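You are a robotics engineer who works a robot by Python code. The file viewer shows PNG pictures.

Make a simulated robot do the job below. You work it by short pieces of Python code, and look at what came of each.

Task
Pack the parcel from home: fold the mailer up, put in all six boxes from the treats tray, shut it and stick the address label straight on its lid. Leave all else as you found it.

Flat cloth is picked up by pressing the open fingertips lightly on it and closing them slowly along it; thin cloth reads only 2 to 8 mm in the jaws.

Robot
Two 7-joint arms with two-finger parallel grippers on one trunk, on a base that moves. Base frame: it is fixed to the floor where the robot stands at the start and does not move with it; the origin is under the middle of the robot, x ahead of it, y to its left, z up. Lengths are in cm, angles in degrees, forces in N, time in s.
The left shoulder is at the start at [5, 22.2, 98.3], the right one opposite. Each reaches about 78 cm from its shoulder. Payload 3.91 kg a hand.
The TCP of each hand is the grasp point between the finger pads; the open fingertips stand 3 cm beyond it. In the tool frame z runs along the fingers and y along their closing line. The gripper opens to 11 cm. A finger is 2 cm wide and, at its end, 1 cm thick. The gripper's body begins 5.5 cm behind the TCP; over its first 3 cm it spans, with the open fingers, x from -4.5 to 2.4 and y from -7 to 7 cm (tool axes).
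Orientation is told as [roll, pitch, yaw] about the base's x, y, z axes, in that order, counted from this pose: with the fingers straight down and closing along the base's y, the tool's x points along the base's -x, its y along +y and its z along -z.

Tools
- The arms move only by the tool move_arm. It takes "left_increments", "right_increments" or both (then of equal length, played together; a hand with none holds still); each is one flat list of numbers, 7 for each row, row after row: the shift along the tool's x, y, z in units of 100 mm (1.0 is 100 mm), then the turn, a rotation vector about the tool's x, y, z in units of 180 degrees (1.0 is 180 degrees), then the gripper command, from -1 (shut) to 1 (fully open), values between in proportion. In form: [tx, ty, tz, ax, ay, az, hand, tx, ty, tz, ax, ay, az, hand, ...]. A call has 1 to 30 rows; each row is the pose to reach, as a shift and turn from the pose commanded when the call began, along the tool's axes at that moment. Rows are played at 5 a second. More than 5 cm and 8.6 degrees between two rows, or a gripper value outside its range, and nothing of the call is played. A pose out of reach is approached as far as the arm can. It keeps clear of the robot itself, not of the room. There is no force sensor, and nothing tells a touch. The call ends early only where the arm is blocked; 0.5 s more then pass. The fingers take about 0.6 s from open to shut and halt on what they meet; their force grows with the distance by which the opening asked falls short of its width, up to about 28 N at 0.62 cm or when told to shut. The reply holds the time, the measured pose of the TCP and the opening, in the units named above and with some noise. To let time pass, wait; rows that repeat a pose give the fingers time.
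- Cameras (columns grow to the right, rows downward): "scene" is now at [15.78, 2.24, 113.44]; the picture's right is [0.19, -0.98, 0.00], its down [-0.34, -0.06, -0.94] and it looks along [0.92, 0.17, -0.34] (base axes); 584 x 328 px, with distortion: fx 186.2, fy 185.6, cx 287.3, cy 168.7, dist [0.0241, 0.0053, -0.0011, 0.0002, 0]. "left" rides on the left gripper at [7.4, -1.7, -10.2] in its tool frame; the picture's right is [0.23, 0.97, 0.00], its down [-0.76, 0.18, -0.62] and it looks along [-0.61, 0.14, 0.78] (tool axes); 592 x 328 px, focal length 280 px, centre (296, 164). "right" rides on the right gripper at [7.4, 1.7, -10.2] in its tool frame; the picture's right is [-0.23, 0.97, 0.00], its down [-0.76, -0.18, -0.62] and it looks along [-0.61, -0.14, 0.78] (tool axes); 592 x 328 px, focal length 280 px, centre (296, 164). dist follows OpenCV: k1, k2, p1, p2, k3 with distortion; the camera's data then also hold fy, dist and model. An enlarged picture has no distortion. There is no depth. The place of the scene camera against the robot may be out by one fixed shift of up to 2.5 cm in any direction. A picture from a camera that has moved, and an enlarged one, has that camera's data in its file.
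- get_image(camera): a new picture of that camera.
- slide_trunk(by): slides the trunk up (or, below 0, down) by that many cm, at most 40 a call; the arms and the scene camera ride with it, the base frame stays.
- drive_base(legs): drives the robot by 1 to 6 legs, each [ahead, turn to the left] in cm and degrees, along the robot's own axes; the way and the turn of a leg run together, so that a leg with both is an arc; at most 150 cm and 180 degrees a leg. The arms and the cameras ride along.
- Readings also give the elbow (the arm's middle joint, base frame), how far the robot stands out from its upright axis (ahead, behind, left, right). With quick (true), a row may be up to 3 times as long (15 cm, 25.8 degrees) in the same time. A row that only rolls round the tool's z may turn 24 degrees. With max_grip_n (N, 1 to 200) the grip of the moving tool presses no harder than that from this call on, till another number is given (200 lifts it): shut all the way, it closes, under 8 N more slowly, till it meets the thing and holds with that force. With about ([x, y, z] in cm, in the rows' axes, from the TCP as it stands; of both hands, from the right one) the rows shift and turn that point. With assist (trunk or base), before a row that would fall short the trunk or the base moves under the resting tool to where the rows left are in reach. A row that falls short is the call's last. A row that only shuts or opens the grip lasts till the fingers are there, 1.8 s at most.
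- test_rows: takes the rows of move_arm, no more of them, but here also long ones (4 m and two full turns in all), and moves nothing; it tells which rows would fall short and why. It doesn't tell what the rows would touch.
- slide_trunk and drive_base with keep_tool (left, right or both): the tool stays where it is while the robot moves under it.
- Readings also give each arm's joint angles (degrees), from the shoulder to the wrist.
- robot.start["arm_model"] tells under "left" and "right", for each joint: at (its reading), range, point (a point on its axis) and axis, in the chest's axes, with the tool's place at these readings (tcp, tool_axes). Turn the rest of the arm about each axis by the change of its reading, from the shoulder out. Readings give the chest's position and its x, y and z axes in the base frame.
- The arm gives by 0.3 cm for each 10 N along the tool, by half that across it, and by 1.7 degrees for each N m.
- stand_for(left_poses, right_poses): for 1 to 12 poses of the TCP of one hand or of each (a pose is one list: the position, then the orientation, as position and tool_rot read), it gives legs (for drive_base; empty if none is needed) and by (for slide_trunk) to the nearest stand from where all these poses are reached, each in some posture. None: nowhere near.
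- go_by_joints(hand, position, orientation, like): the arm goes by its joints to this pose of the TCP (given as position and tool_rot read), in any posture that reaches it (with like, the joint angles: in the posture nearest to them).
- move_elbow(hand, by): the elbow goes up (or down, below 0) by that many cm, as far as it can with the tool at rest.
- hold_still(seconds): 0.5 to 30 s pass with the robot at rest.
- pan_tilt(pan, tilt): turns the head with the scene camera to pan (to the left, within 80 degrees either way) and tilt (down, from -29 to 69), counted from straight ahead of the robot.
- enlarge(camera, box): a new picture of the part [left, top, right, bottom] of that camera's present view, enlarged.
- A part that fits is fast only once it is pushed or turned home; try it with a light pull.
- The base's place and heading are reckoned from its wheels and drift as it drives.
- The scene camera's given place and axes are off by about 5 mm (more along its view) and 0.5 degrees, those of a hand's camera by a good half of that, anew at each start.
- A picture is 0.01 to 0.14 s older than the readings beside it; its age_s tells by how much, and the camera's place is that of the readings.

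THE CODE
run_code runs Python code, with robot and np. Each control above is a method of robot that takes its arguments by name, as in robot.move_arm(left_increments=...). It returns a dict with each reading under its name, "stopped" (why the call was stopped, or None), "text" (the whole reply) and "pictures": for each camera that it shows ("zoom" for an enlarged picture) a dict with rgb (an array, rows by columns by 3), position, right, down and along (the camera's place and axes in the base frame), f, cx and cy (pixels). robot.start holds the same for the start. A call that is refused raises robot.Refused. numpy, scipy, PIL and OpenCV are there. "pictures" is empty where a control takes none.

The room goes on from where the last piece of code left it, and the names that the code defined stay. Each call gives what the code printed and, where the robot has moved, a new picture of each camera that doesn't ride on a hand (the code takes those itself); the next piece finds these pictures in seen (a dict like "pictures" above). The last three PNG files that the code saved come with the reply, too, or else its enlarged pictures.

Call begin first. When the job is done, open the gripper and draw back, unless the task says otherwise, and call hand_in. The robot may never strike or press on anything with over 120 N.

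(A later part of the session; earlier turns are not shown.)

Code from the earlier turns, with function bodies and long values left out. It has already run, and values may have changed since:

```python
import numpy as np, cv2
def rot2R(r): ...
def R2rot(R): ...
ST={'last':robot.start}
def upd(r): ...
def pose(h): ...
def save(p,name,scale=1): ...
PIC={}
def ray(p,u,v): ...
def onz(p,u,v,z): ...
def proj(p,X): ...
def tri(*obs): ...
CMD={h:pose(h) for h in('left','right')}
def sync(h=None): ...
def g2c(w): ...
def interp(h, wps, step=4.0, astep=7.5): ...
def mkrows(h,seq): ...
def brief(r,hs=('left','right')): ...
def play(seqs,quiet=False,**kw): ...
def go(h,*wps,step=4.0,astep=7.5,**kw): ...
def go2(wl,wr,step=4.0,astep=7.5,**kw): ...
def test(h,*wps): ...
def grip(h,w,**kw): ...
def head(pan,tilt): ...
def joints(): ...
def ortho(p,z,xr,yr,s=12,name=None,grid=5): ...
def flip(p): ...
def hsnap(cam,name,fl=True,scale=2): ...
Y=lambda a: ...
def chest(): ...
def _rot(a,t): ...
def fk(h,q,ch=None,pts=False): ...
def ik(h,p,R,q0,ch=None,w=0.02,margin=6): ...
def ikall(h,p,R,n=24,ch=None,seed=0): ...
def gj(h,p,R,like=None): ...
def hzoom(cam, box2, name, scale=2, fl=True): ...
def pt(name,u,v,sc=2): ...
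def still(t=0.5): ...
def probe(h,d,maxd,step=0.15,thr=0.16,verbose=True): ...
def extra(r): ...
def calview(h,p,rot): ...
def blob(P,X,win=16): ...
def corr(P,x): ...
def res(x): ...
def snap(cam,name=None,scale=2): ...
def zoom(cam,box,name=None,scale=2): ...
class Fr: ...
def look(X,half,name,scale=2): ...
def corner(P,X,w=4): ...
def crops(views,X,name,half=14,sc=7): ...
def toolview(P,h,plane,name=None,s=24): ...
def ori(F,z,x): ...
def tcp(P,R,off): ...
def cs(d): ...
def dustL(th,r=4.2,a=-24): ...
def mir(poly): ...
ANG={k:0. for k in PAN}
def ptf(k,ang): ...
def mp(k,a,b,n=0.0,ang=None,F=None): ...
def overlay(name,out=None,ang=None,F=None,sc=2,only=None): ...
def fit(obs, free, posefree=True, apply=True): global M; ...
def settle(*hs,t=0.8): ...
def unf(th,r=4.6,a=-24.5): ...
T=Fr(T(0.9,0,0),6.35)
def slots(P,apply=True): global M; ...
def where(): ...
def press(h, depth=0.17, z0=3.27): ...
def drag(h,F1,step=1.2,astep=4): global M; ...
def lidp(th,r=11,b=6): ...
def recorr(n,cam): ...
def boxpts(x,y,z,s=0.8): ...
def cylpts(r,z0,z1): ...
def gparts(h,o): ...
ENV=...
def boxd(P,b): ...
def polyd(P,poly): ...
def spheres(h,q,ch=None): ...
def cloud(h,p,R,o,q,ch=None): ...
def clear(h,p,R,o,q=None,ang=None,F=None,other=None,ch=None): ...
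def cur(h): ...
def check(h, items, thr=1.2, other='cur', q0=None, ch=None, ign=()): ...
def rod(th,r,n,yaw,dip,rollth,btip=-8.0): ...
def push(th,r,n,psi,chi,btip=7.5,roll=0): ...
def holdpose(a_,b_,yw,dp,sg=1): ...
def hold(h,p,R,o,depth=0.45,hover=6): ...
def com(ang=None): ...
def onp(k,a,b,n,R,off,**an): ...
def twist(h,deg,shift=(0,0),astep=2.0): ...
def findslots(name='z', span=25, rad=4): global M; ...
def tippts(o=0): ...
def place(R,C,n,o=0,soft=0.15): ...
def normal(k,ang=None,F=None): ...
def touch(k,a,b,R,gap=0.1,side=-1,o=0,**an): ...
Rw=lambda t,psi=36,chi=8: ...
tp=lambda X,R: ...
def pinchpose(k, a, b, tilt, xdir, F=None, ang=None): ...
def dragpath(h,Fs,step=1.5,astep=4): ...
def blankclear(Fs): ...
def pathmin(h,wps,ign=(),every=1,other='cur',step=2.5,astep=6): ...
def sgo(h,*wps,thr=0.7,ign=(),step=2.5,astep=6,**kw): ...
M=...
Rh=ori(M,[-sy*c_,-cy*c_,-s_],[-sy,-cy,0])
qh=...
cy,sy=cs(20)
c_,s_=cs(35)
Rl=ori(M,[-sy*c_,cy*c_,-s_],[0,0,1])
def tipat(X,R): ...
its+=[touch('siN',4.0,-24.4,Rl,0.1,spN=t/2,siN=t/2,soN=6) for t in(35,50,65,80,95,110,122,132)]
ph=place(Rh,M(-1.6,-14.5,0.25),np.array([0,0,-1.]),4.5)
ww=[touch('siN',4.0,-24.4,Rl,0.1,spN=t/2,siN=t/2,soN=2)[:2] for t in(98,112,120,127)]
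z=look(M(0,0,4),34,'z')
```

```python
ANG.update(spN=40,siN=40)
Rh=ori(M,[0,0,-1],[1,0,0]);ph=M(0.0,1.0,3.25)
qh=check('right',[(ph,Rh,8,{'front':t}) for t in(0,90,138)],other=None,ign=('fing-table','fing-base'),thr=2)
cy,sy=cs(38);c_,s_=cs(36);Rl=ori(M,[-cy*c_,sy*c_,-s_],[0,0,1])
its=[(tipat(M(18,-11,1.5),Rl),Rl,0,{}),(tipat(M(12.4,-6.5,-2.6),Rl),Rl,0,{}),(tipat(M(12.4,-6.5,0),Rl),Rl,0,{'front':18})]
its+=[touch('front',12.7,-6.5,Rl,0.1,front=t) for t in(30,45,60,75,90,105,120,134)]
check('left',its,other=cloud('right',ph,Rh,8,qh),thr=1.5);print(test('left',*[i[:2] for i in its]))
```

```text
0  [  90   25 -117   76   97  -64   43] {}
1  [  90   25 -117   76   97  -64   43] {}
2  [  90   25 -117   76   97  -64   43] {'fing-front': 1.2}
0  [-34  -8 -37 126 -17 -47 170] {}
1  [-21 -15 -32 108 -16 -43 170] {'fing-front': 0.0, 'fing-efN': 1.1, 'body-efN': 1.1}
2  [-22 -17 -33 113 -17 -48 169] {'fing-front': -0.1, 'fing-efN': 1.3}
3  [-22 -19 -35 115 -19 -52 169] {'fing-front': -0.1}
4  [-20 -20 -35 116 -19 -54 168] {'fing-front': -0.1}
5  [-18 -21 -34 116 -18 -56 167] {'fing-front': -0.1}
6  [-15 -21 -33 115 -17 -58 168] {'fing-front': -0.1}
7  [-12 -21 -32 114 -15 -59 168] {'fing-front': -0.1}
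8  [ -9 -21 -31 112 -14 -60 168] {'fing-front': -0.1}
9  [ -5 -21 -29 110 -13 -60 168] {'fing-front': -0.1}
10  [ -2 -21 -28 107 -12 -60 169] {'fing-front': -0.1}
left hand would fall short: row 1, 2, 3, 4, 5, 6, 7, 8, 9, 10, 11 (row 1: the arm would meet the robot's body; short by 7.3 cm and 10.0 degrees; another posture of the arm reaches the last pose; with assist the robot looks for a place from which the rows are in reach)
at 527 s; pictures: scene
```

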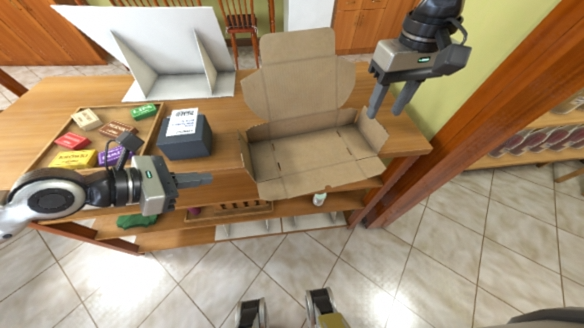

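```python
for yw,dp,xd in((45,40,[0,0,-1]),(50,40,[1,1,0])):
    cy,sy=cs(yw);c_,s_=cs(dp);Rl=ori(M,[-cy*c_,sy*c_,-s_],xd)
    up_=np.array([-.3,0,1.]);up_=M.R@up_/np.linalg.norm(up_)
    its=[(place(Rl,M(18,-10,1.0),up_),Rl,0,{}),(place(Rl,M(12.4,-5.5,-2.9),up_),Rl,0,{}),(place(Rl,M(12.4,-5.5,0),up_),Rl,0,{'front':18})]
    its+=[touch('front',12.7,-5.5,Rl,0.1,front=t) for t in(30,45,60,75,90,105,120,134)]
    check('left',its,other=cloud('right',ph,Rh,8,qh),thr=1.5,q0=[60,40,-70,120,60,-60,60]);print(test('left',*[i[:2] for i in its]))
```

```text
0  [ 38  25 -96 125 -10 -74  67] {}
1  [ 40  17 -93 107  -6 -62  67] {'fing-front': -0.1, 'body-efN': 0.4}
2  [ 43  18 -92 112  -2 -66  66] {'fing-front': -0.1, 'body-efN': 1.2}
3  [ 45  18 -90 115   1 -70  64] {'fing-front': -0.1}
4  [ 46  18 -89 116   4 -70  63] {'fing-front': -0.1}
5  [ 48  18 -88 115   6 -70  62] {'fing-front': -0.0}
6  [ 49  18 -87 115   8 -69  61] {'fing-front': -0.1}
7  [ 51  19 -86 113  10 -67  60] {'fing-front': -0.1}
8  [ 52  19 -86 111  12 -65  59] {'fing-front': -0.1}
9  [ 53  18 -85 108  14 -63  58] {'fing-front': -0.1}
10  [ 54  18 -84 105  15 -61  57] {'fing-front': -0.1}
every row is in reach
0  [  5  21 -63 126  -8 -63 121] {}
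1  [ 12  13 -62 108  -3 -55 120] {'fing-front': -0.1}
2  [ 14  13 -62 112  -2 -61 119] {'fing-front': -0.1}
3  [ 15  12 -61 116   0 -66 119] {'fing-front': -0.1}
4  [ 17  12 -60 116   2 -67 118] {'fing-front': -0.1}
5  [ 19  11 -59 116   4 -68 117] {'fing-front': -0.0}
6  [ 21  11 -58 115   6 -68 116] {'fing-front': -0.1}
7  [ 22  11 -56 113   9 -68 115] {'fing-front': -0.1}
8  [ 24  11 -56 111  10 -67 114] {'fing-front': -0.1}
9  [ 26  10 -55 108  13 -66 113] {'fing-front': -0.1}
10  [ 28  10 -54 105  14 -64 112] {'fing-front': -0.1}
every row is in reach
at 527 s; pictures: scene
```

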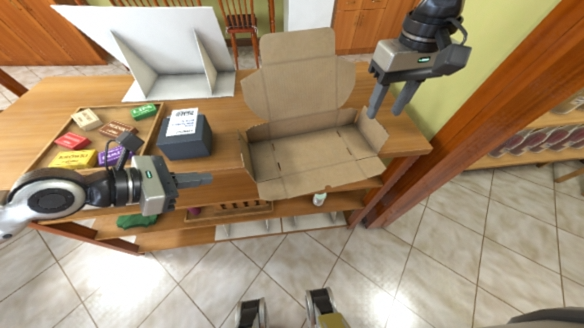

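```python
cy,sy=cs(45);c_,s_=cs(35);Rl=ori(M,[-cy*c_,sy*c_,-s_],[0,0,-1])
p1=place(Rl,M(12.6,-4.5,-3.7),up_)
its=[(p1-Rl[:,2]*6.5,Rl,0,{}),(p1,Rl,0,{}),(place(Rl,M(12.5,-4.5,0),up_),Rl,0,{'front':18})]
its+=[touch('front',12.7,-4.5,Rl,0.1,front=t) for t in(30,45,60,75,90,105,120,134)]
check('left',its[:3]+its[-1:],other=cloud('right',ph,Rh,8,qh),thr=1.5,q0=[60,40,-70,120,60,-60,60])
sgo('right',(ph+[0,0,10],Rh,g2c(8)));hold('right',ph,Rh,8,0.55)
sgo('left',(T(-10,20,12),ori(M,[-0.4,0.7,-0.6],[1,0.3,0])),(its[0][0]+M.R@[2,-2,5],Rl),its[0][:2]);settle('left');where()
if go('left',its[1][:2],step=1.2):
    settle('left');go('left',*[i[:2] for i in its[2:7]],step=0.7);still();print('holder lag',pose('right')[0]-CMD['right'][0])
ANG.update(front=75)
z=look(M(3,0,4),30,'z');slots(z,False);overlay('z')
```

```text
0  [ 35  23 -95 119 -17 -67  69] {'fing-front': 1.4}
1  [ 36  17 -93 104 -15 -58  70] {'fing-front': 0.9, 'body-front': 0.8, 'body-efN': 0.2}
2  [ 39  17 -92 110 -11 -63  67] {'fing-front': 0.1, 'body-efN': 1.0}
3  [ 52  17 -85 104   8 -58  60] {'fing-front': -0.1}
  path right 7 {} ik 0.0 [ 102   28 -114   82  103  -74   43]
r [66.8, -24.89, 97.27] [-0.3, -0.1, 14.0] o=7.99 t=528.6 err [[0.08, 0.12, -0.01]]
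hold right lag [-0.12 -0.    0.57] height 0.02
  path left 32 {'fing-front': (1.4, 31)} ik 0.0 [ 37  23 -97 119 -17 -67  71]
l [45.98, -19.43, 84.55] [0.3, -54.9, -31.0] o=0.01 t=540.3 err [[0.31, -0.17, -0.27]]
left tcp T [-15.23   6.23   0.56] elbow T [-24.9   44.56  12.68] [37.1, 22.9, -96.5, 118.2, -16.2, -66.7, 70.8]
right tcp T [ 4.7  -1.75  3.29] elbow T [-13.42 -20.67  34.67] [90.8, 24.7, -117.7, 76.6, 97.6, -63.5, 42.3]
l [49.99, -21.87, 81.15] [-0.4, -55.2, -30.3] o=0.01 t=542.7 err [[-0.25, 0.12, 0.06]]
l [53.49, -21.31, 89.69] [0.0, -54.5, -31.3] o=0.01 t=547.0 err [[-0.18, -0.11, -0.27]]
holder lag [-0.12 -0.16  0.62]
3 Fr([ 66.6  -24.07  84.03],194.63) inT [ 4.76 -0.69  0.  ] 188.3 res [0.25 0.24 0.02]
at 548 s; pictures: scene, z.png, z_o.png
```

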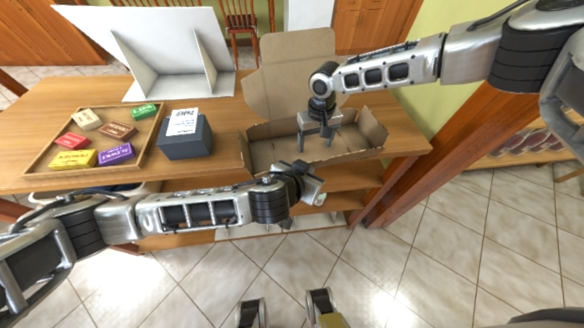

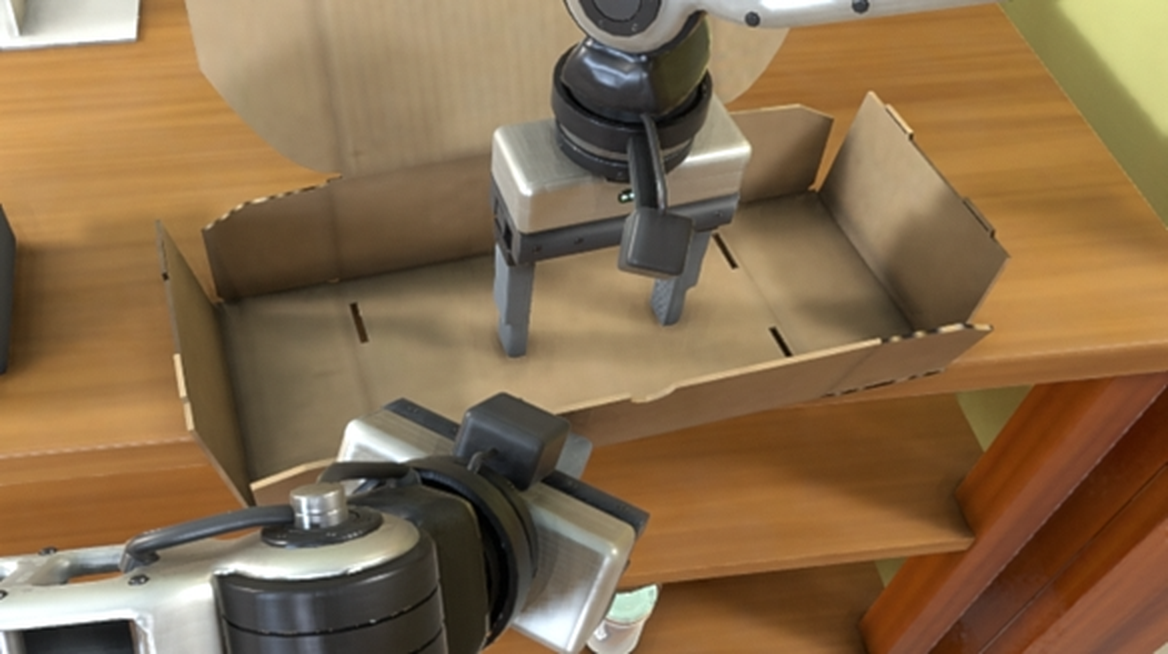

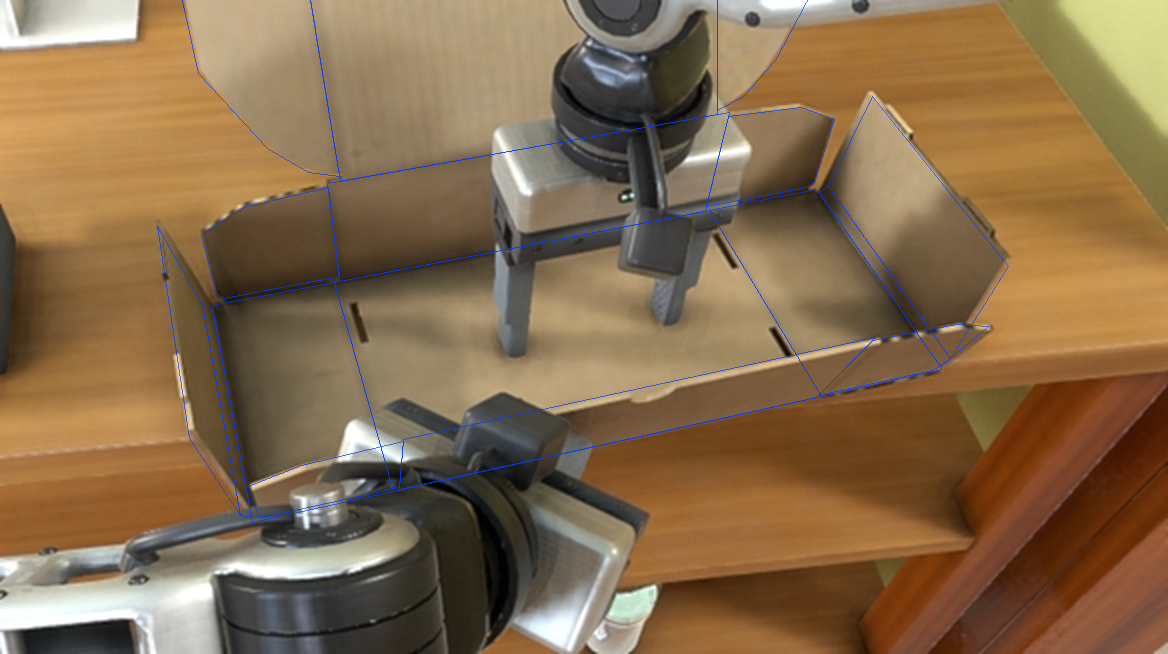

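```python
go('left',*[i[:2] for i in its[7:]],step=0.7);still();print('holder lag',pose('right')[0]-CMD['right'][0])
ANG.update(front=134);z=look(M(3,0,4),30,'z');overlay('z')
go('left',*[i[:2] for i in its[-2:5:-1]],(its[6][0]+M.R@[3,-3,2],Rl),step=1.5);ANG.update(front=90)
sgo('left',(T(-10,24,12),Rl));settle('left')
z=look(M(3,0,4),30,'z1');overlay('z1');hsnap('right','r');overlay('r')
```

```text
l [59.13, -20.52, 90.31] [-0.1, -54.6, -31.4] o=0.01 t=549.8 err [[-0.21, -0.05, -0.02]]
holder lag [ 0.08 -0.12  0.51]
l [49.96, -19.39, 92.06] [0.3, -55.0, -31.6] o=0.01 t=553.2 err [[-0.07, -0.37, 0.1]]
  path left 8 {} ik 0.0 [ 53  65 -86 142  12 -47  61]
l [49.3, -1.25, 95.77] [0.2, -55.0, -31.6] o=0.01 t=555.3 err [[0.1, -0.09, -0.26]]
at 556 s; pictures: scene, z1_o.png, r.png, r_o.png
```

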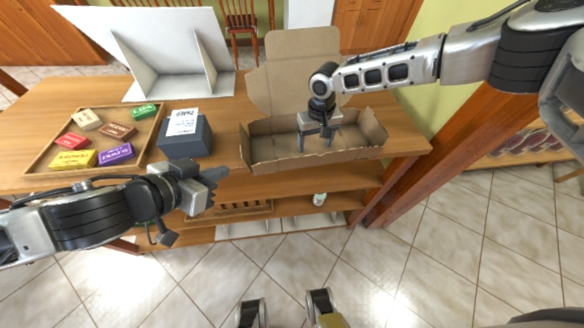

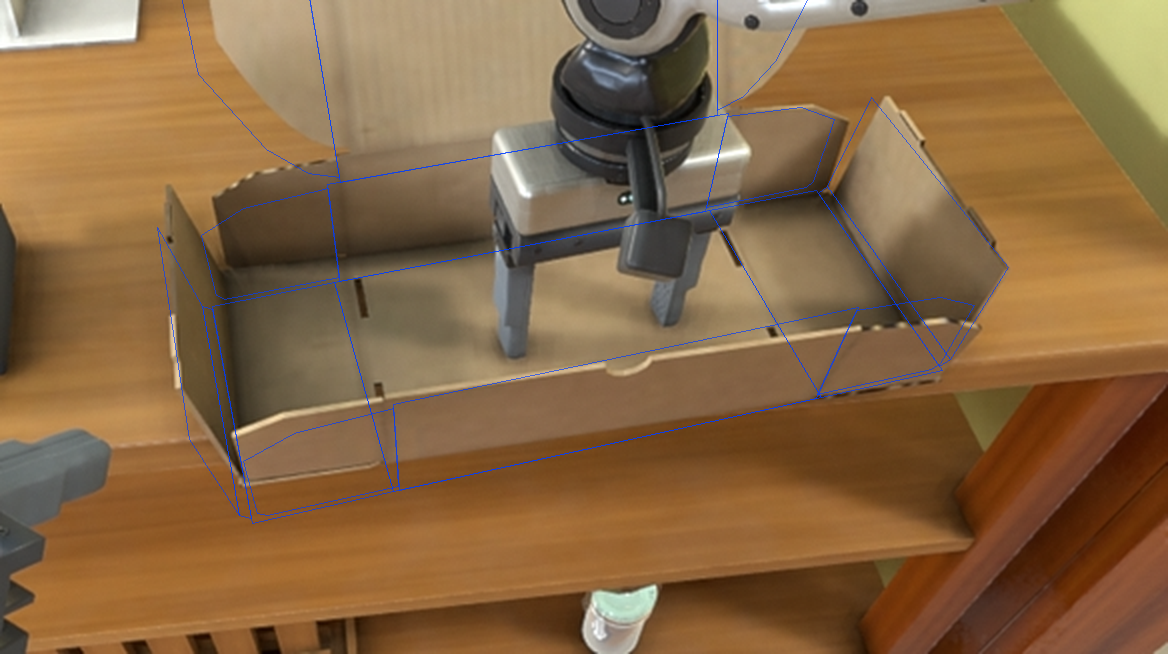

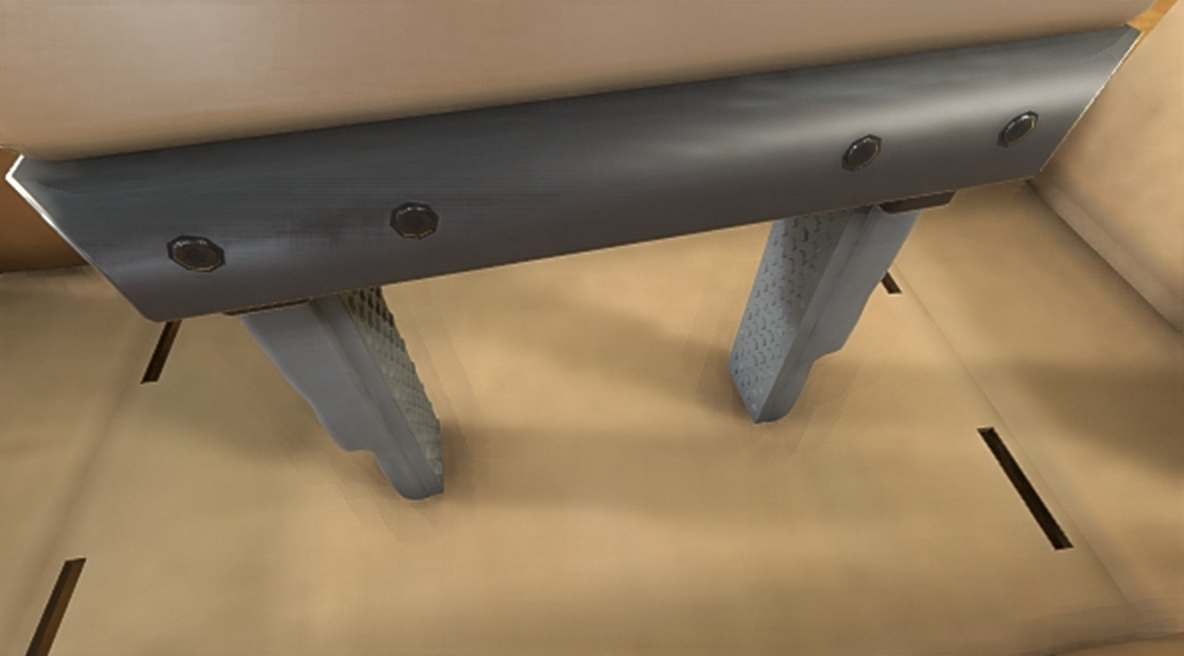

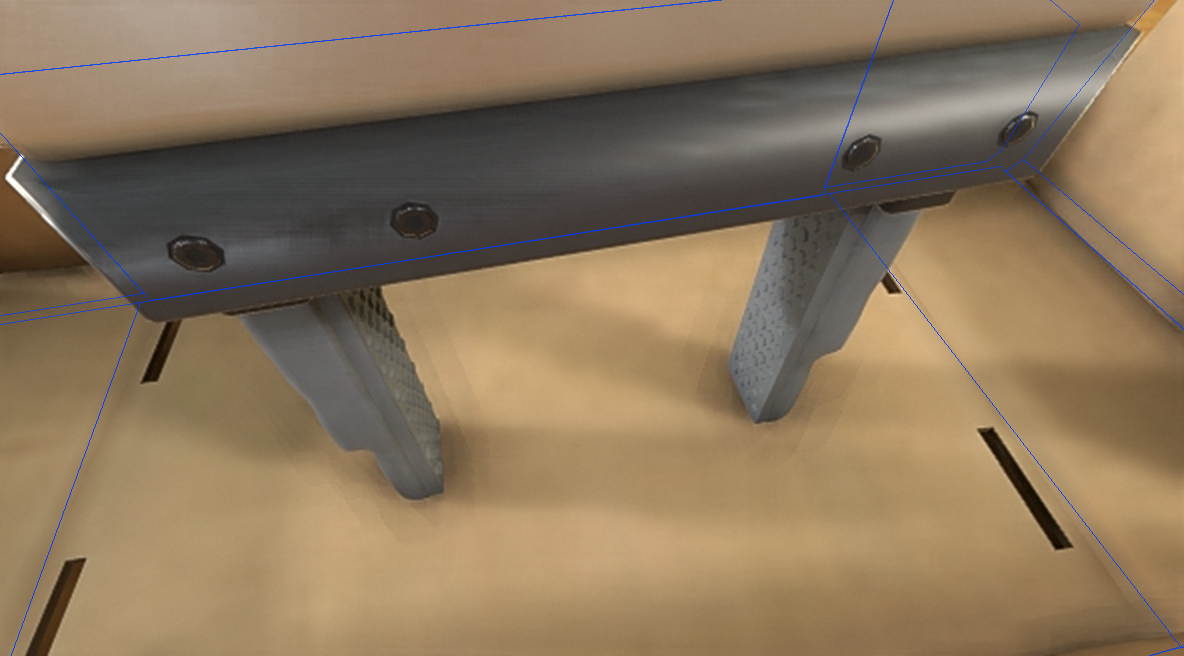

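```python
fit([('z1',362,299,'base',-3.98,-11.15,.1),('z1',731,247,'base',-3.98,11.15,.1),('r',1024,488,'base',3.98,11.15,.1),('z1',234,435,'efN',12.8,-18.6),('z1',979,326,'efP',12.8,18.6),('z1',244,484,'soN',7.55,-19),('z1',167,185,'siN',-7,-26.3),('z1',888,97,'siP',-7,26.3),('z1',213,198,'ebN',-12.8,-18.6),('z1',849,121,'ebP',-12.8,18.6),('z1',628,359,'front',14.65,0),('r',149,381,'base',-2.45,-11.15,.1),('r',75,559,'base',2.45,-11.15,.1)],['front','back','spN','spP'])
overlay('z1')
```

```text
Fr([ 67.55 -24.07  84.03],189.73) {'front': 80.7, 'back': 85.5, 'spN': 40.1, 'spP': 43.2} res cm [0.07 0.03 0.17 0.09 0.06 0.2  0.36 0.19 0.09 0.1  0.08 0.12 0.09]
at 556 s; pictures: z1_o.png
```

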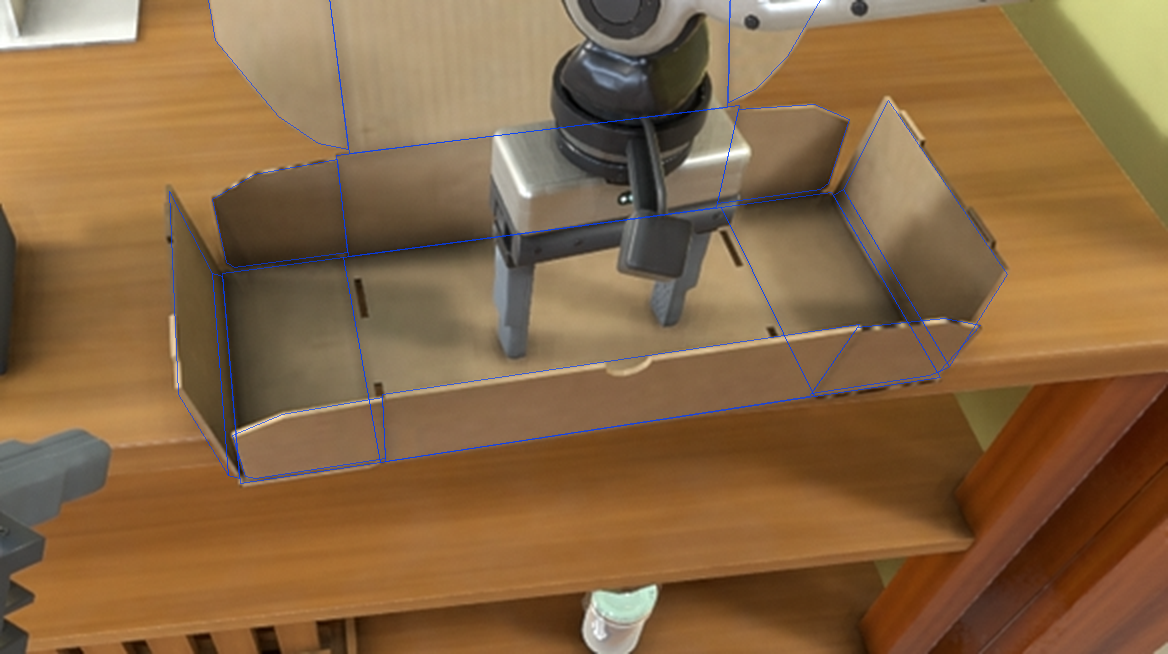

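```python
Rh=ori(M,[0,0,-1],[1,0,0]);ph=M(-0.6,-2.5,3.25)
qh=check('right',[(ph,Rh,9,{'front':t}) for t in(138,)],other=None,ign=('fing-table','fing-base'),thr=2)
cy,sy=cs(42);c_,s_=cs(35);Rl=ori(M,[-cy*c_,sy*c_,-s_],[0,0,-1])
its=[touch('front',13.0,-3.0,Rl,2.0,front=78)]+[touch('front',13.0,-3.0,Rl,0.1,front=t) for t in(80,95,110,125,136)]
check('left',its,other=cloud('right',ph,Rh,9,qh),thr=2,q0=[50,20,-85,110,8,-58,60]);print(test('left',*[i[:2] for i in its]))
go('right',(pose('right')[0]+[0,0,2],None),quiet=True);settle('right');hold('right',ph,Rh,9,0.75,hover=2)
sgo('left',(its[0][0]+M.R@[2,-3,3],Rl),its[0][:2]);settle('left')
go('left',*[i[:2] for i in its[1:]],step=0.6);still();print('holder lag',pose('right')[0]-CMD['right'][0])
ANG.update(front=136);z=look(M(3,0,4),30,'z');overlay('z')
go('left',*[i[:2] for i in its[-2::-1]],step=1.5);ANG.update(front=90)
sgo('left',(its[0][0]+M.R@[2,-3,3],Rl),(T(-8,22,12),Rl));settle('left')
z=look(M(3,0,4),30,'z1');overlay('z1')
```

```text
0  [  89   18 -116   69  100  -65   46] {'fing-front': 1.8}
0  [ 46  16 -88 112   1 -65  62] {'fing-front': 1.8}
1  [ 49  17 -86 110   4 -62  61] {'fing-front': -0.1}
2  [ 50  17 -86 108   6 -60  60] {'fing-front': -0.1, 'body-o_cam': 1.4}
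3  [ 51  16 -85 105   7 -58  59] {'fing-front': -0.1, 'body-o_cam': 0.4}
4  [ 53  15 -84 102  10 -56  58] {'fing-front': -0.1, 'fing-o_cam': 1.7, 'body-o_cam': 0.1}
5  [ 53  15 -84  99  11 -54  57] {'fing-front': -0.1, 'body-o_cam': 0.2}
every row is in reach
hold right lag [0.02 0.09 0.84] height 0.09
  path left 10 {} ik 0.0 [ 48  17 -89 112   1 -64  64]
l [53.62, -22.31, 90.12] [-0.2, -55.2, -31.9] o=0.01 t=564.0 err [[0.05, -0.14, 0.18]]
l [60.79, -21.49, 90.48] [-0.4, -54.8, -32.1] o=0.01 t=568.3 err [[-0.49, 0.0, 0.05]]
holder lag [0.21 0.03 0.86]
l [53.71, -22.04, 89.83] [-0.1, -54.8, -32.1] o=0.01 t=570.9 err [[0.14, 0.13, -0.11]]
  path left 9 {} ik 0.0 [ 56  60 -86 137  16 -47  58]
l [51.18, -2.83, 96.03] [-0.1, -54.9, -32.2] o=0.01 t=573.2 err [[-0.23, 0.1, 0.0]]
at 574 s; pictures: scene, z_o.png, z1.png, z1_o.png
```

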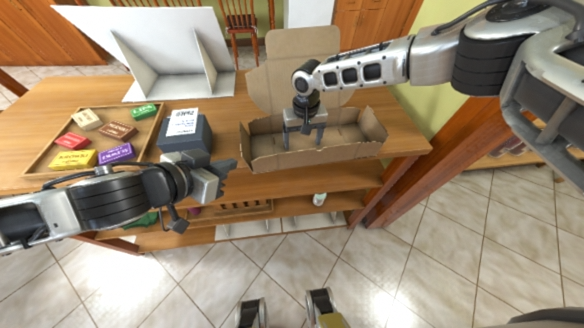

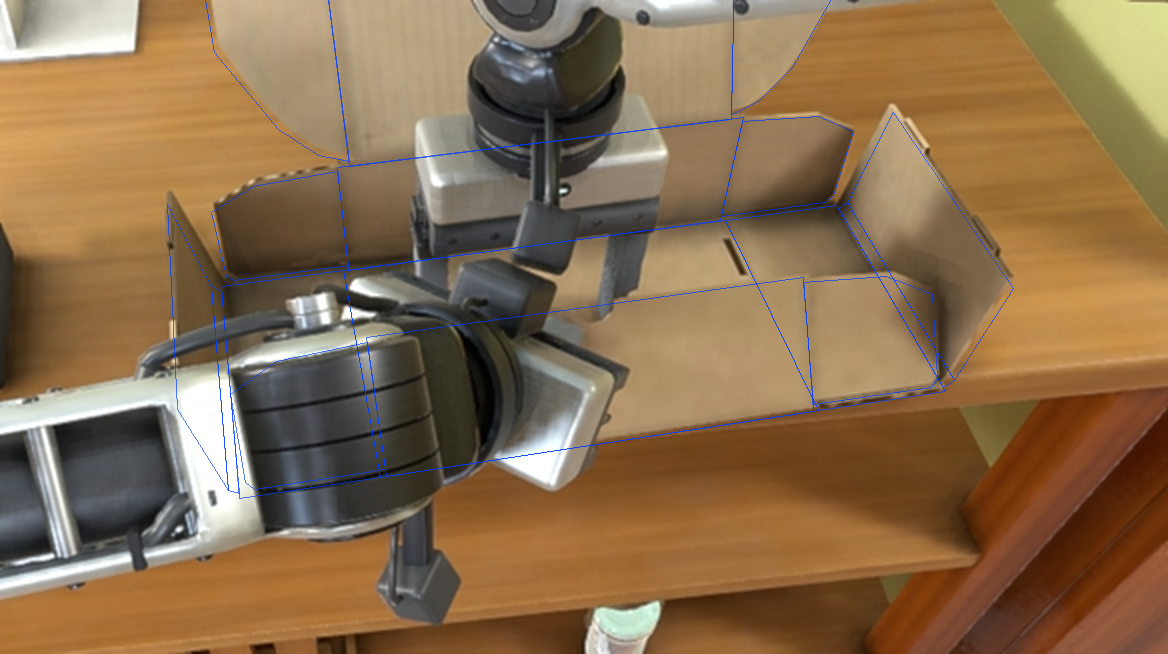

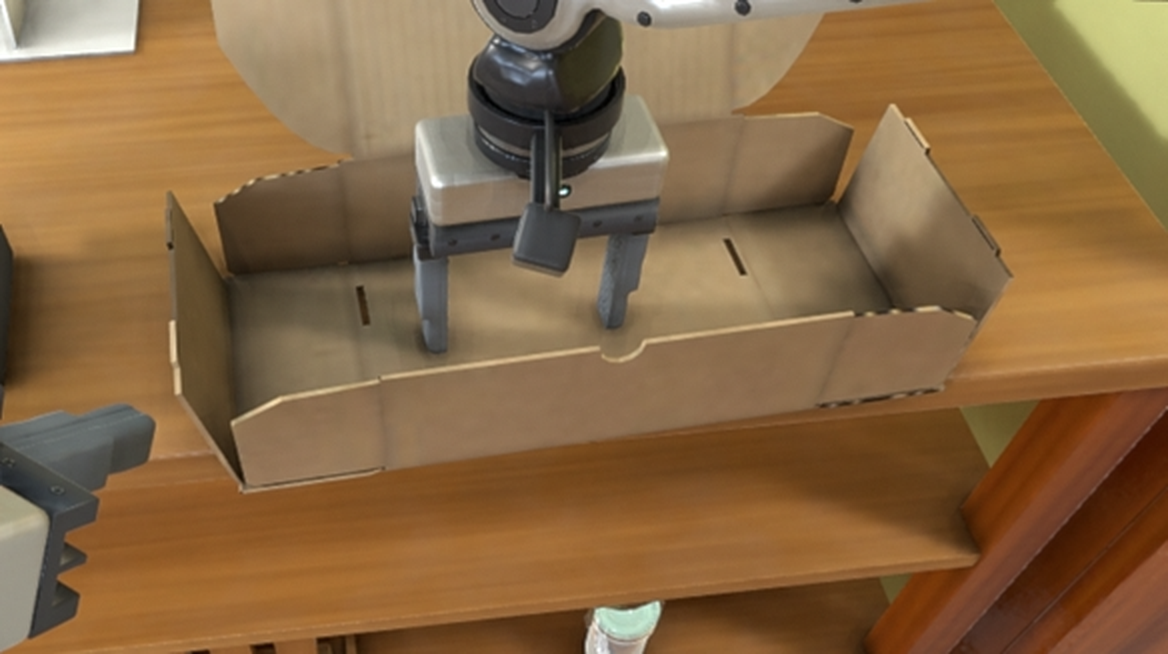

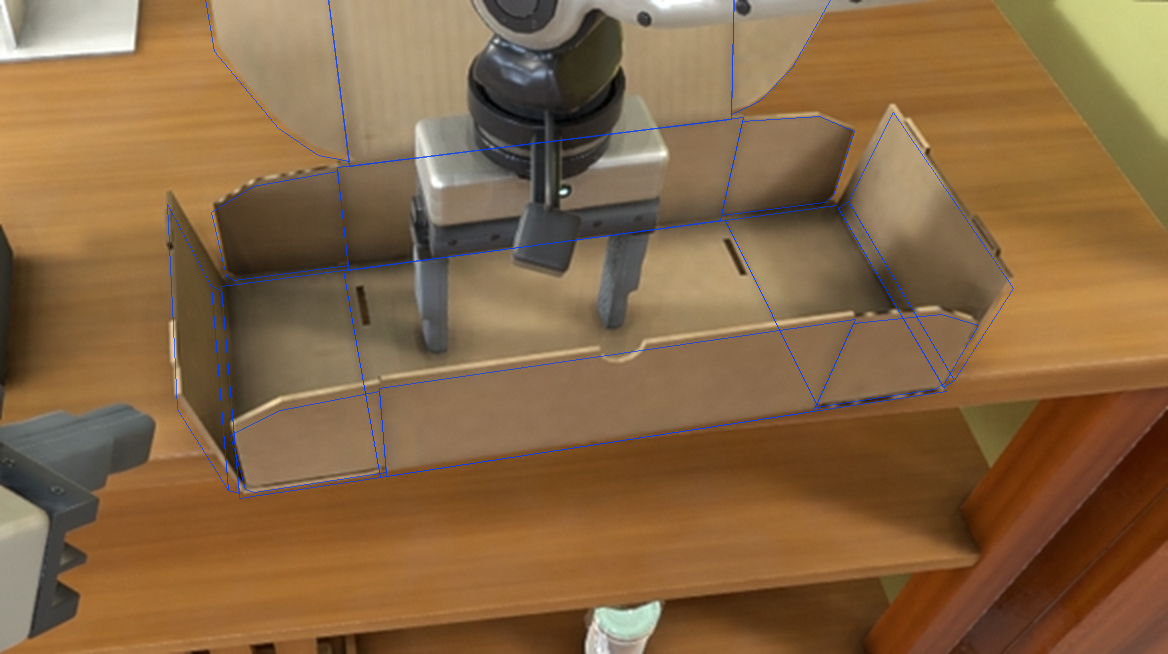

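```python
fit([('z1',363,305,'base',-3.98,-11.15,.1),('z1',735,256,'base',-3.98,11.15,.1),('z1',232,423,'efN',12.8,-18.6),('z1',975,319,'efP',12.8,18.6),('z1',244,492,'soN',7.55,-19),('z1',943,389,'soP',7.55,19),('z1',215,204,'ebN',-12.8,-18.6),('z1',853,127,'ebP',-12.8,18.6),('z1',622,345,'front',14.65,0)],['front','back'])
_check=check
def check(h,items,thr=1.2,other='cur',q0=None,ch=None,ign=(),hard=True):
    q=np.array(q0 if q0 is not None else ST['last'][h+'_joint angles'],float);bad=[]
    if isinstance(other,str): other=cur('left' if h=='right' else 'right')
    for i,it in enumerate(items):
        q,e=ik(h,it[0],it[1],q,ch,margin=2)
        an=dict(ANG); an.update(it[3] if len(it)>3 and it[3] else {})
        D=clear(h,it[0],it[1],it[2],q,an,it[4] if len(it)>4 else None,other,ch)
        d={f'{a}-{b}':round(float(d),1) for (a,b),d in D.items() if d<thr and f'{a}-{b}' not in ign}
        print(i,'IKERR %.1f'%e if e>0.3 else '',q.round().astype(int),d)
        bad+=[(i,k,v) for k,v in d.items() if ('-o_' in k and v<0.8) or (k.split('-')[1] in ENV and v<0.5 and k!='fing-table')]
    if bad and hard: raise RuntimeError(str(bad))
    return q
go('right',(pose('right')[0]+[0,0,2],None),quiet=True);settle('right')
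pp,Rp=pinchpose('front',11.0,3.5,[0,0,-1],[0,-1,0])
sgo('right',(M(0,-2.5,13),None,g2c(3)),(pp+[0,0,7],Rp));settle('right');go('right',(pp,Rp),step=1.5);settle('right')
go('right',(None,None,-1),max_grip_n=20);settle('right')
F1=Fr(T(9.8,3.5,0),T.ang+180);w=dragpath('right',[F1],step=0.8);print(blankclear([F1]),test('right',w[-1][:2]))
if go('right',*[x[:2] for x in w]): M=F1
still();go('right',(None,None,g2c(3)),max_grip_n=200);settle('right');go('right',(CMD['right'][0]+[0,0,8],None),step=2)
sgo('right',(T(-3,-18,22),Y(6)));sgo('left',(T(-3,27,22),Y(6)));settle('left','right');where()
z=look(M(0,0,4),36,'z');overlay('z')
```

```text
Fr([ 67.95 -24.12  84.03],189.46) {'front': 91.7, 'back': 83.5} res cm [0.07 0.05 0.08 0.06 0.17 0.16 0.06 0.05 0.08]
  path right 20 {} ik 0.0 [ 111   37 -123  100  104  -68  144]
r [61.12, -28.91, 97.55] [0.3, 0.2, -80.3] o=2.97 t=579.7 err [[-0.06, -0.11, -0.06]]
r [61.37, -29.05, 90.62] [0.0, -0.3, -80.7] o=2.97 t=582.0 err [[0.19, -0.25, 0.01]]
r [61.35, -29.06, 90.63] [-0.1, -0.3, -80.6] o=0.27 t=584.4 err [[-0.01, 0.0, 0.01]]
{'printer': 5.9, 'label': 8.2, 'stand': 9.9, 'wall': 27.6, 'tray': 23.5} every row is in reach
r [63.99, -23.43, 90.65] [0.2, -0.3, -83.7] o=0.27 t=587.3 err [[-0.3, 0.49, 0.02]]
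r [64.04, -23.44, 90.66] [-0.3, -0.2, -83.7] o=2.97 t=588.3 err [[-0.25, 0.48, 0.03]]
r [64.04, -23.6, 98.73] [-0.3, -0.2, -83.8] o=2.97 t=590.4 err [[0.02, -0.17, 0.09]]
  path right 15 {} ik 0.0 [ 116   61 -113  103  102  -87   40]
r [60.59, -42.45, 106.0] [0.3, -0.5, 5.9] o=2.97 t=593.7 err [[-0.21, -0.32, -0.03]]
  path left 12 {} ik 0.0 [  86   38  -75  103   90 -104   64]
l [55.99, 2.66, 106.22] [-0.1, 0.3, 6.0] o=0.01 t=596.5 err [[0.16, 0.07, 0.19]]
left tcp T [-2.88 27.09 22.21] elbow T [-17.    51.37  34.9 ] [87.2, 37.5, -75.5, 102.0, 90.7, -103.1, 63.4]
right tcp T [ -3.25 -18.26  21.95] elbow T [-26.89 -35.01  41.81] [117.3, 61.8, -114.0, 103.9, 102.0, -87.0, 40.4]
at 597 s; pictures: scene, z.png, z_o.png
```

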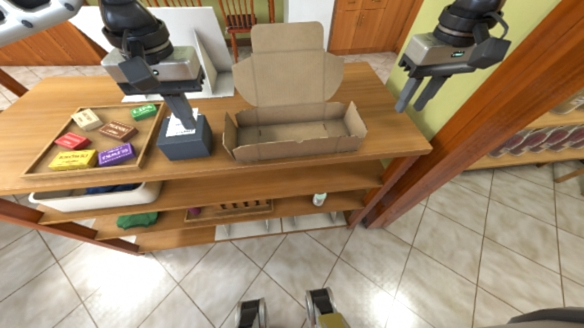

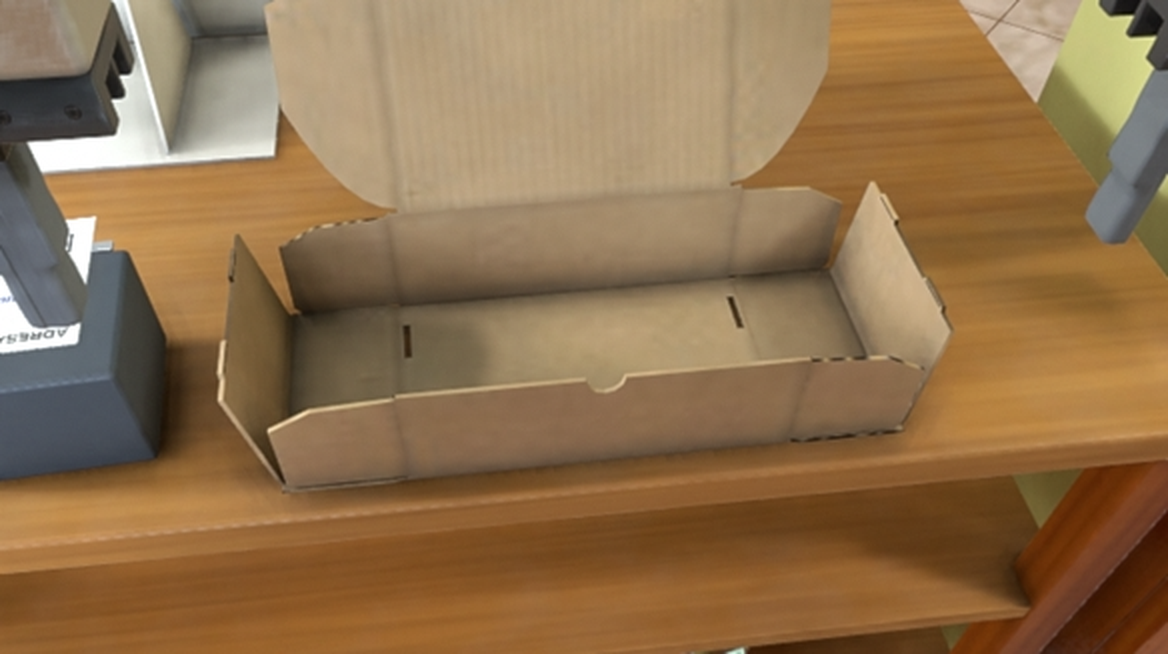

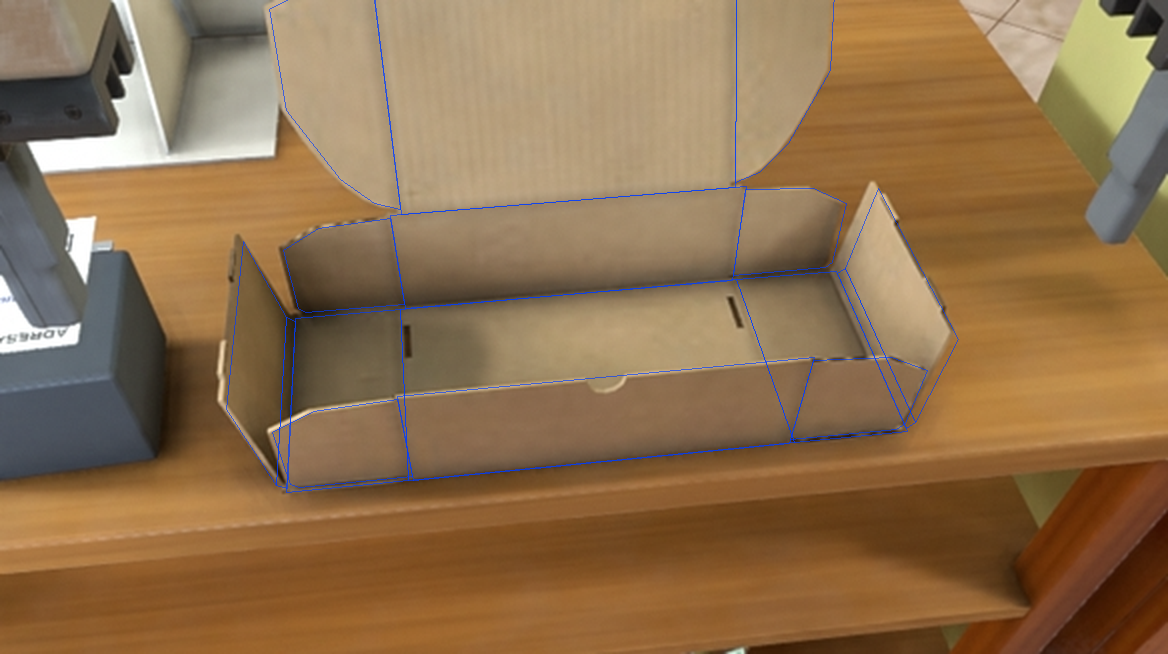

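```python
r=upd(robot.drive_base(legs=[[8,0]]));print(extra(r),r['robot x, y, heading']);settle('left','right')
sgo('right',(T(-3,-22,22),Y(6)));sgo('left',(T(-6,33,26),Y(6)));settle('left','right')
head(-5,50)
z=look(M(-3,0,10),42,'z');overlay('z');z=look(M(0,0,3),26,'z1');overlay('z1');ortho(T.cam(PIC['z']),0,(-8,40),(-42,50),12,'o',2)
```

```text
[22.39, -16.04, 7.1]
  path right 4 {} ik 0.0 [ 123   80 -114  120   99  -94   40]
r [61.09, -45.9, 106.12] [-0.3, -0.1, 5.8] o=2.97 t=600.7 err [[-0.16, 0.21, 0.09]]
  path left 6 {} ik 0.0 [  90   57  -68  128  104 -107   72]
l [52.13, 8.16, 109.84] [-0.1, 0.0, 6.3] o=0.01 t=602.3 err [[-0.05, -0.06, -0.19]]
[-5.1, 50.1]
at 604 s; pictures: scene, z1.png, z1_o.png, o.png
```

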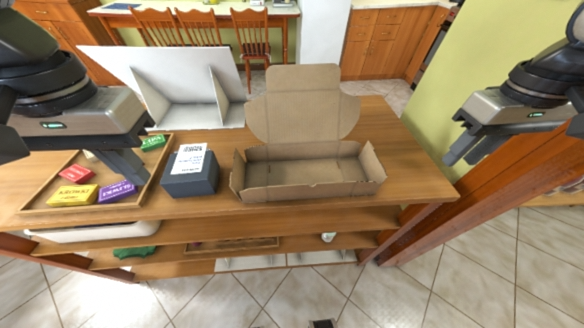

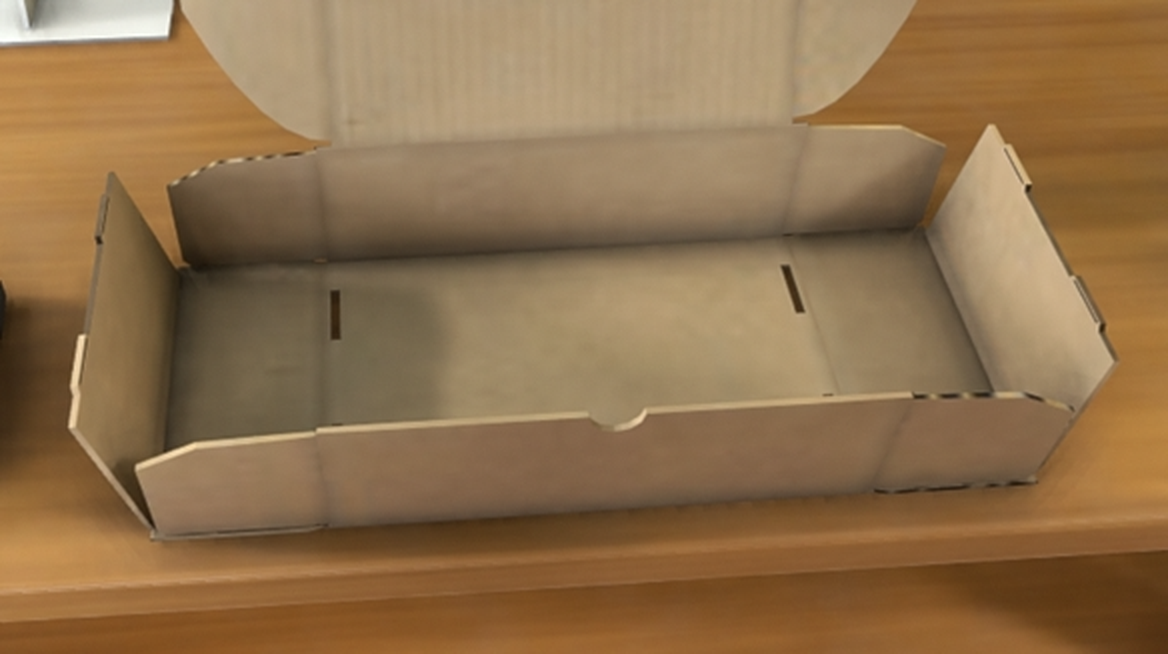

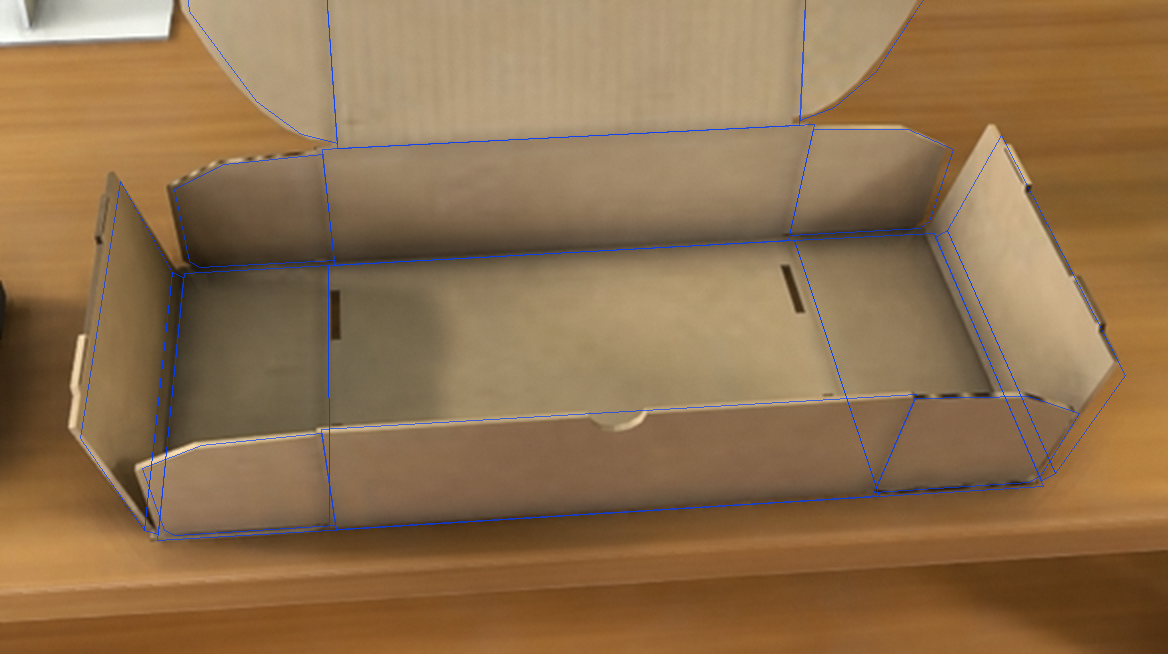

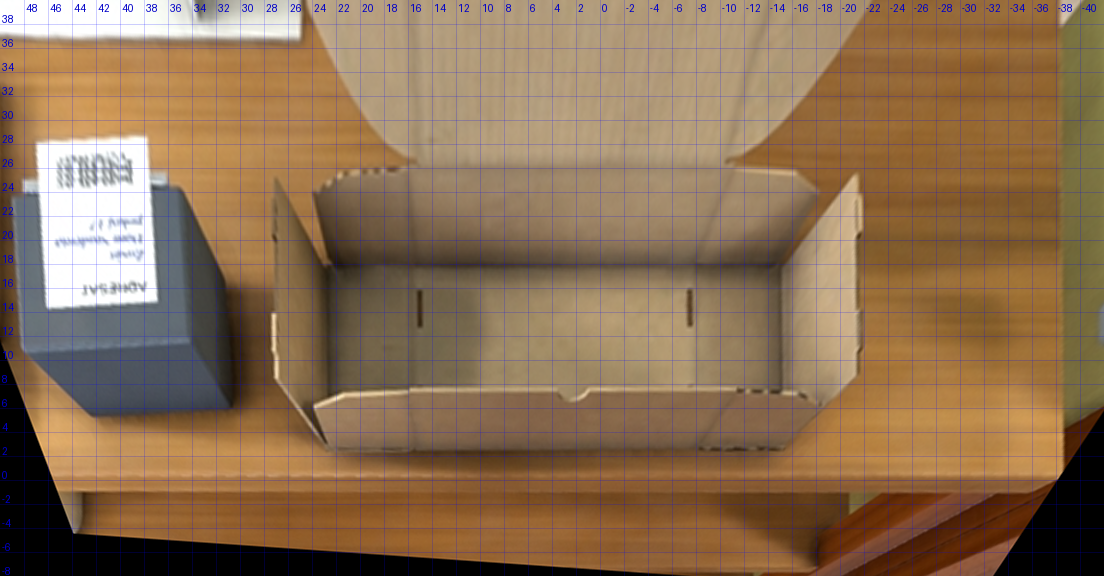

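```python
fit([('z1',336,315,'base',-3.98,-11.15,.1),('z1',793,289,'base',-3.98,11.15,.1),('z1',136,467,'efN',12.8,-18.6),('z1',1074,409,'efP',12.8,18.6),('z1',152,540,'soN',7.55,-19),('z1',1037,484,'soP',7.55,19),('z1',168,187,'ebN',-12.8,-18.6),('z1',946,147,'ebP',-12.8,18.6),('z1',617,410,'front',14.65,0),('z1',314,148,'back',-14.65,-11.5),('z1',807,123,'back',-14.65,11.5),('z1',110,172,'siN',-7,-26.3),('z1',991,124,'siP',-7,26.3),('z1',70,427,'siN',7,-26.3),('z1',1118,361,'siP',7,26.3)],['front','back','spN','spP'])
overlay('z')
def earpath(k,h,camin=True,tmax=136,tilt=20):
    sg=1 if k[-1]=='P' else -1; fa=1 if k[1]=='f' else -1; wall='front' if fa>0 else 'back'
    c,s=cs(tilt);R=ori(M,[0,-sg*s,-c],[0,-sg*(1 if camin else -1),0]);out=[]
    for psi,zz,r,gap,wa in [(0,9.5,5.3,1.3,None),(0,3.9,5.3,1.3,None),(0,3.9,5.3,0.35,None),(15,3.6,5.1,0.3,90),(30,3.0,5,0.2,91),(45,2.3,5,0.1,91),(60,1.8,5,0.1,91),(75,1.7,5,0.1,90),(90,1.7,5,0.1,None),(105,1.7,5,0.1,None),(120,1.7,5,0.1,None),(tmax,1.7,5,0.1,None)]:
        an={k:psi}
        if wa: an[wall]=max(wa,ANG[wall])
        if zz>9:
            it=touch(k,fa*(7.55+3.9),sg*(11.5+r),R,gap,**an);it=(it[0]-R[:,2]*5.5,)+it[1:]
        else: it=touch(k,fa*(7.55+zz),sg*(11.5+r),R,gap,**an)
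        out.append(it)
    return out
def holdbase(sg): return M(0,-sg*3.2,3.25),ori(M,[0,0,-1],[1,0,0])
ph,Rh=holdbase(1);qh=check('left',[(ph,Rh,8.5)],other=None,ign=('fing-table','fing-base'),thr=2)
for k in('ebP','efP'):
    print(k);its=earpath(k,'right');check('right',its,other=cloud('left',ph,Rh,8.5,qh),q0=[100,40,-110,90,100,-60,130],hard=False)
```

```text
Fr([ 71.51 -19.04  84.03],186.53) {'front': 89.1, 'back': 85.7, 'spN': 38.8, 'spP': 43.0} res cm [0.1  0.12 0.03 0.11 0.25 0.3  0.03 0.05 0.07 0.1  0.04 0.27 0.24 0.22
 0.26]
0  [ 74  -4 -92  56  77 -80  61] {}
ebP
0  [  88   36 -101   46  117  -77   96] {}
1  [  82   33 -101   44  117  -72   95] {'fing-ebP': 0.6, 'body-dP': 0.5, 'cam-lid': 0.5, 'cam-dP': -0.1}
2  [  83   36 -101   49  116  -71   97] {'fing-ebP': 0.1, 'fing-siP': 0.9, 'body-dP': 0.5, 'cam-dP': 0.7}
3  [  83   40 -102   56  115  -68  100] {'fing-ebP': -0.1, 'fing-siP': 0.1, 'body-dP': 1.1, 'cam-dP': 0.6}
4  [  82   42 -103   62  114  -66  102] {'fing-ebP': 0.0, 'fing-siP': 0.3, 'body-dP': 0.9}
5  [  82   44 -104   66  113  -64  105] {'fing-ebP': -0.1, 'fing-siP': 0.8, 'body-dP': 0.4}
6  [  82   44 -104   70  112  -62  108] {'fing-table': 1.1, 'fing-ebP': -0.1, 'fing-soP': 0.8, 'body-dP': 0.0}
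7  [  82   44 -105   72  111  -61  110] {'fing-table': 1.0, 'fing-ebP': -0.1, 'fing-soP': 0.8, 'body-dP': -0.1}
8  [  83   45 -105   77  109  -60  114] {'fing-ebP': -0.1, 'fing-soP': 1.2, 'body-dP': 1.1}
9  [  84   45 -106   80  108  -58  117] {'fing-ebP': -0.1, 'fing-soP': 1.2}
10  [  84   43 -106   79  108  -58  119] {'fing-base': 1.1, 'fing-ebP': -0.1, 'body-dP': 1.0}
11  [  83   40 -106   76  108  -58  119] {'fing-base': 1.1, 'fing-ebP': -0.1, 'body-lid': 0.5, 'body-dP': 0.1}
efP
0  [ 100   74 -113  111  105  -65  121] {}
1  [  93   70 -116  110  101  -56  123] {'fing-efP': 0.7}
2  [  93   68 -116  108  102  -56  122] {'fing-efP': 0.1, 'fing-siP': 0.9}
3  [  92   66 -115  103  104  -56  119] {'fing-efP': -0.1, 'fing-siP': 0.1}
4  [  91   63 -115  100  105  -55  119] {'fing-efP': 0.0, 'fing-siP': 0.3}
5  [  89   60 -115   97  106  -54  118] {'fing-efP': -0.1, 'fing-siP': 0.8}
6  [  89   57 -114   95  106  -53  119] {'fing-table': 1.1, 'fing-efP': -0.1, 'fing-soP': 0.8}
7  [  88   55 -114   94  106  -53  120] {'fing-table': 1.0, 'fing-efP': -0.1, 'fing-soP': 0.8}
8  [  88   52 -114   92  107  -53  121] {'fing-table': 1.1, 'fing-efP': -0.1, 'fing-soP': 0.9}
9  [  88   50 -113   90  107  -53  122] {'fing-table': 1.1, 'fing-base': 0.9, 'fing-efP': -0.1, 'fing-soP': 0.9}
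10  [  88   49 -114   92  106  -52  125] {'fing-table': 1.1, 'fing-base': 0.9, 'fing-efP': -0.1}
11  [  89   48 -114   94  104  -51  128] {'fing-table': 1.1, 'fing-base': 0.8, 'fing-efP': -0.0}
at 604 s; pictures: z_o.png
```

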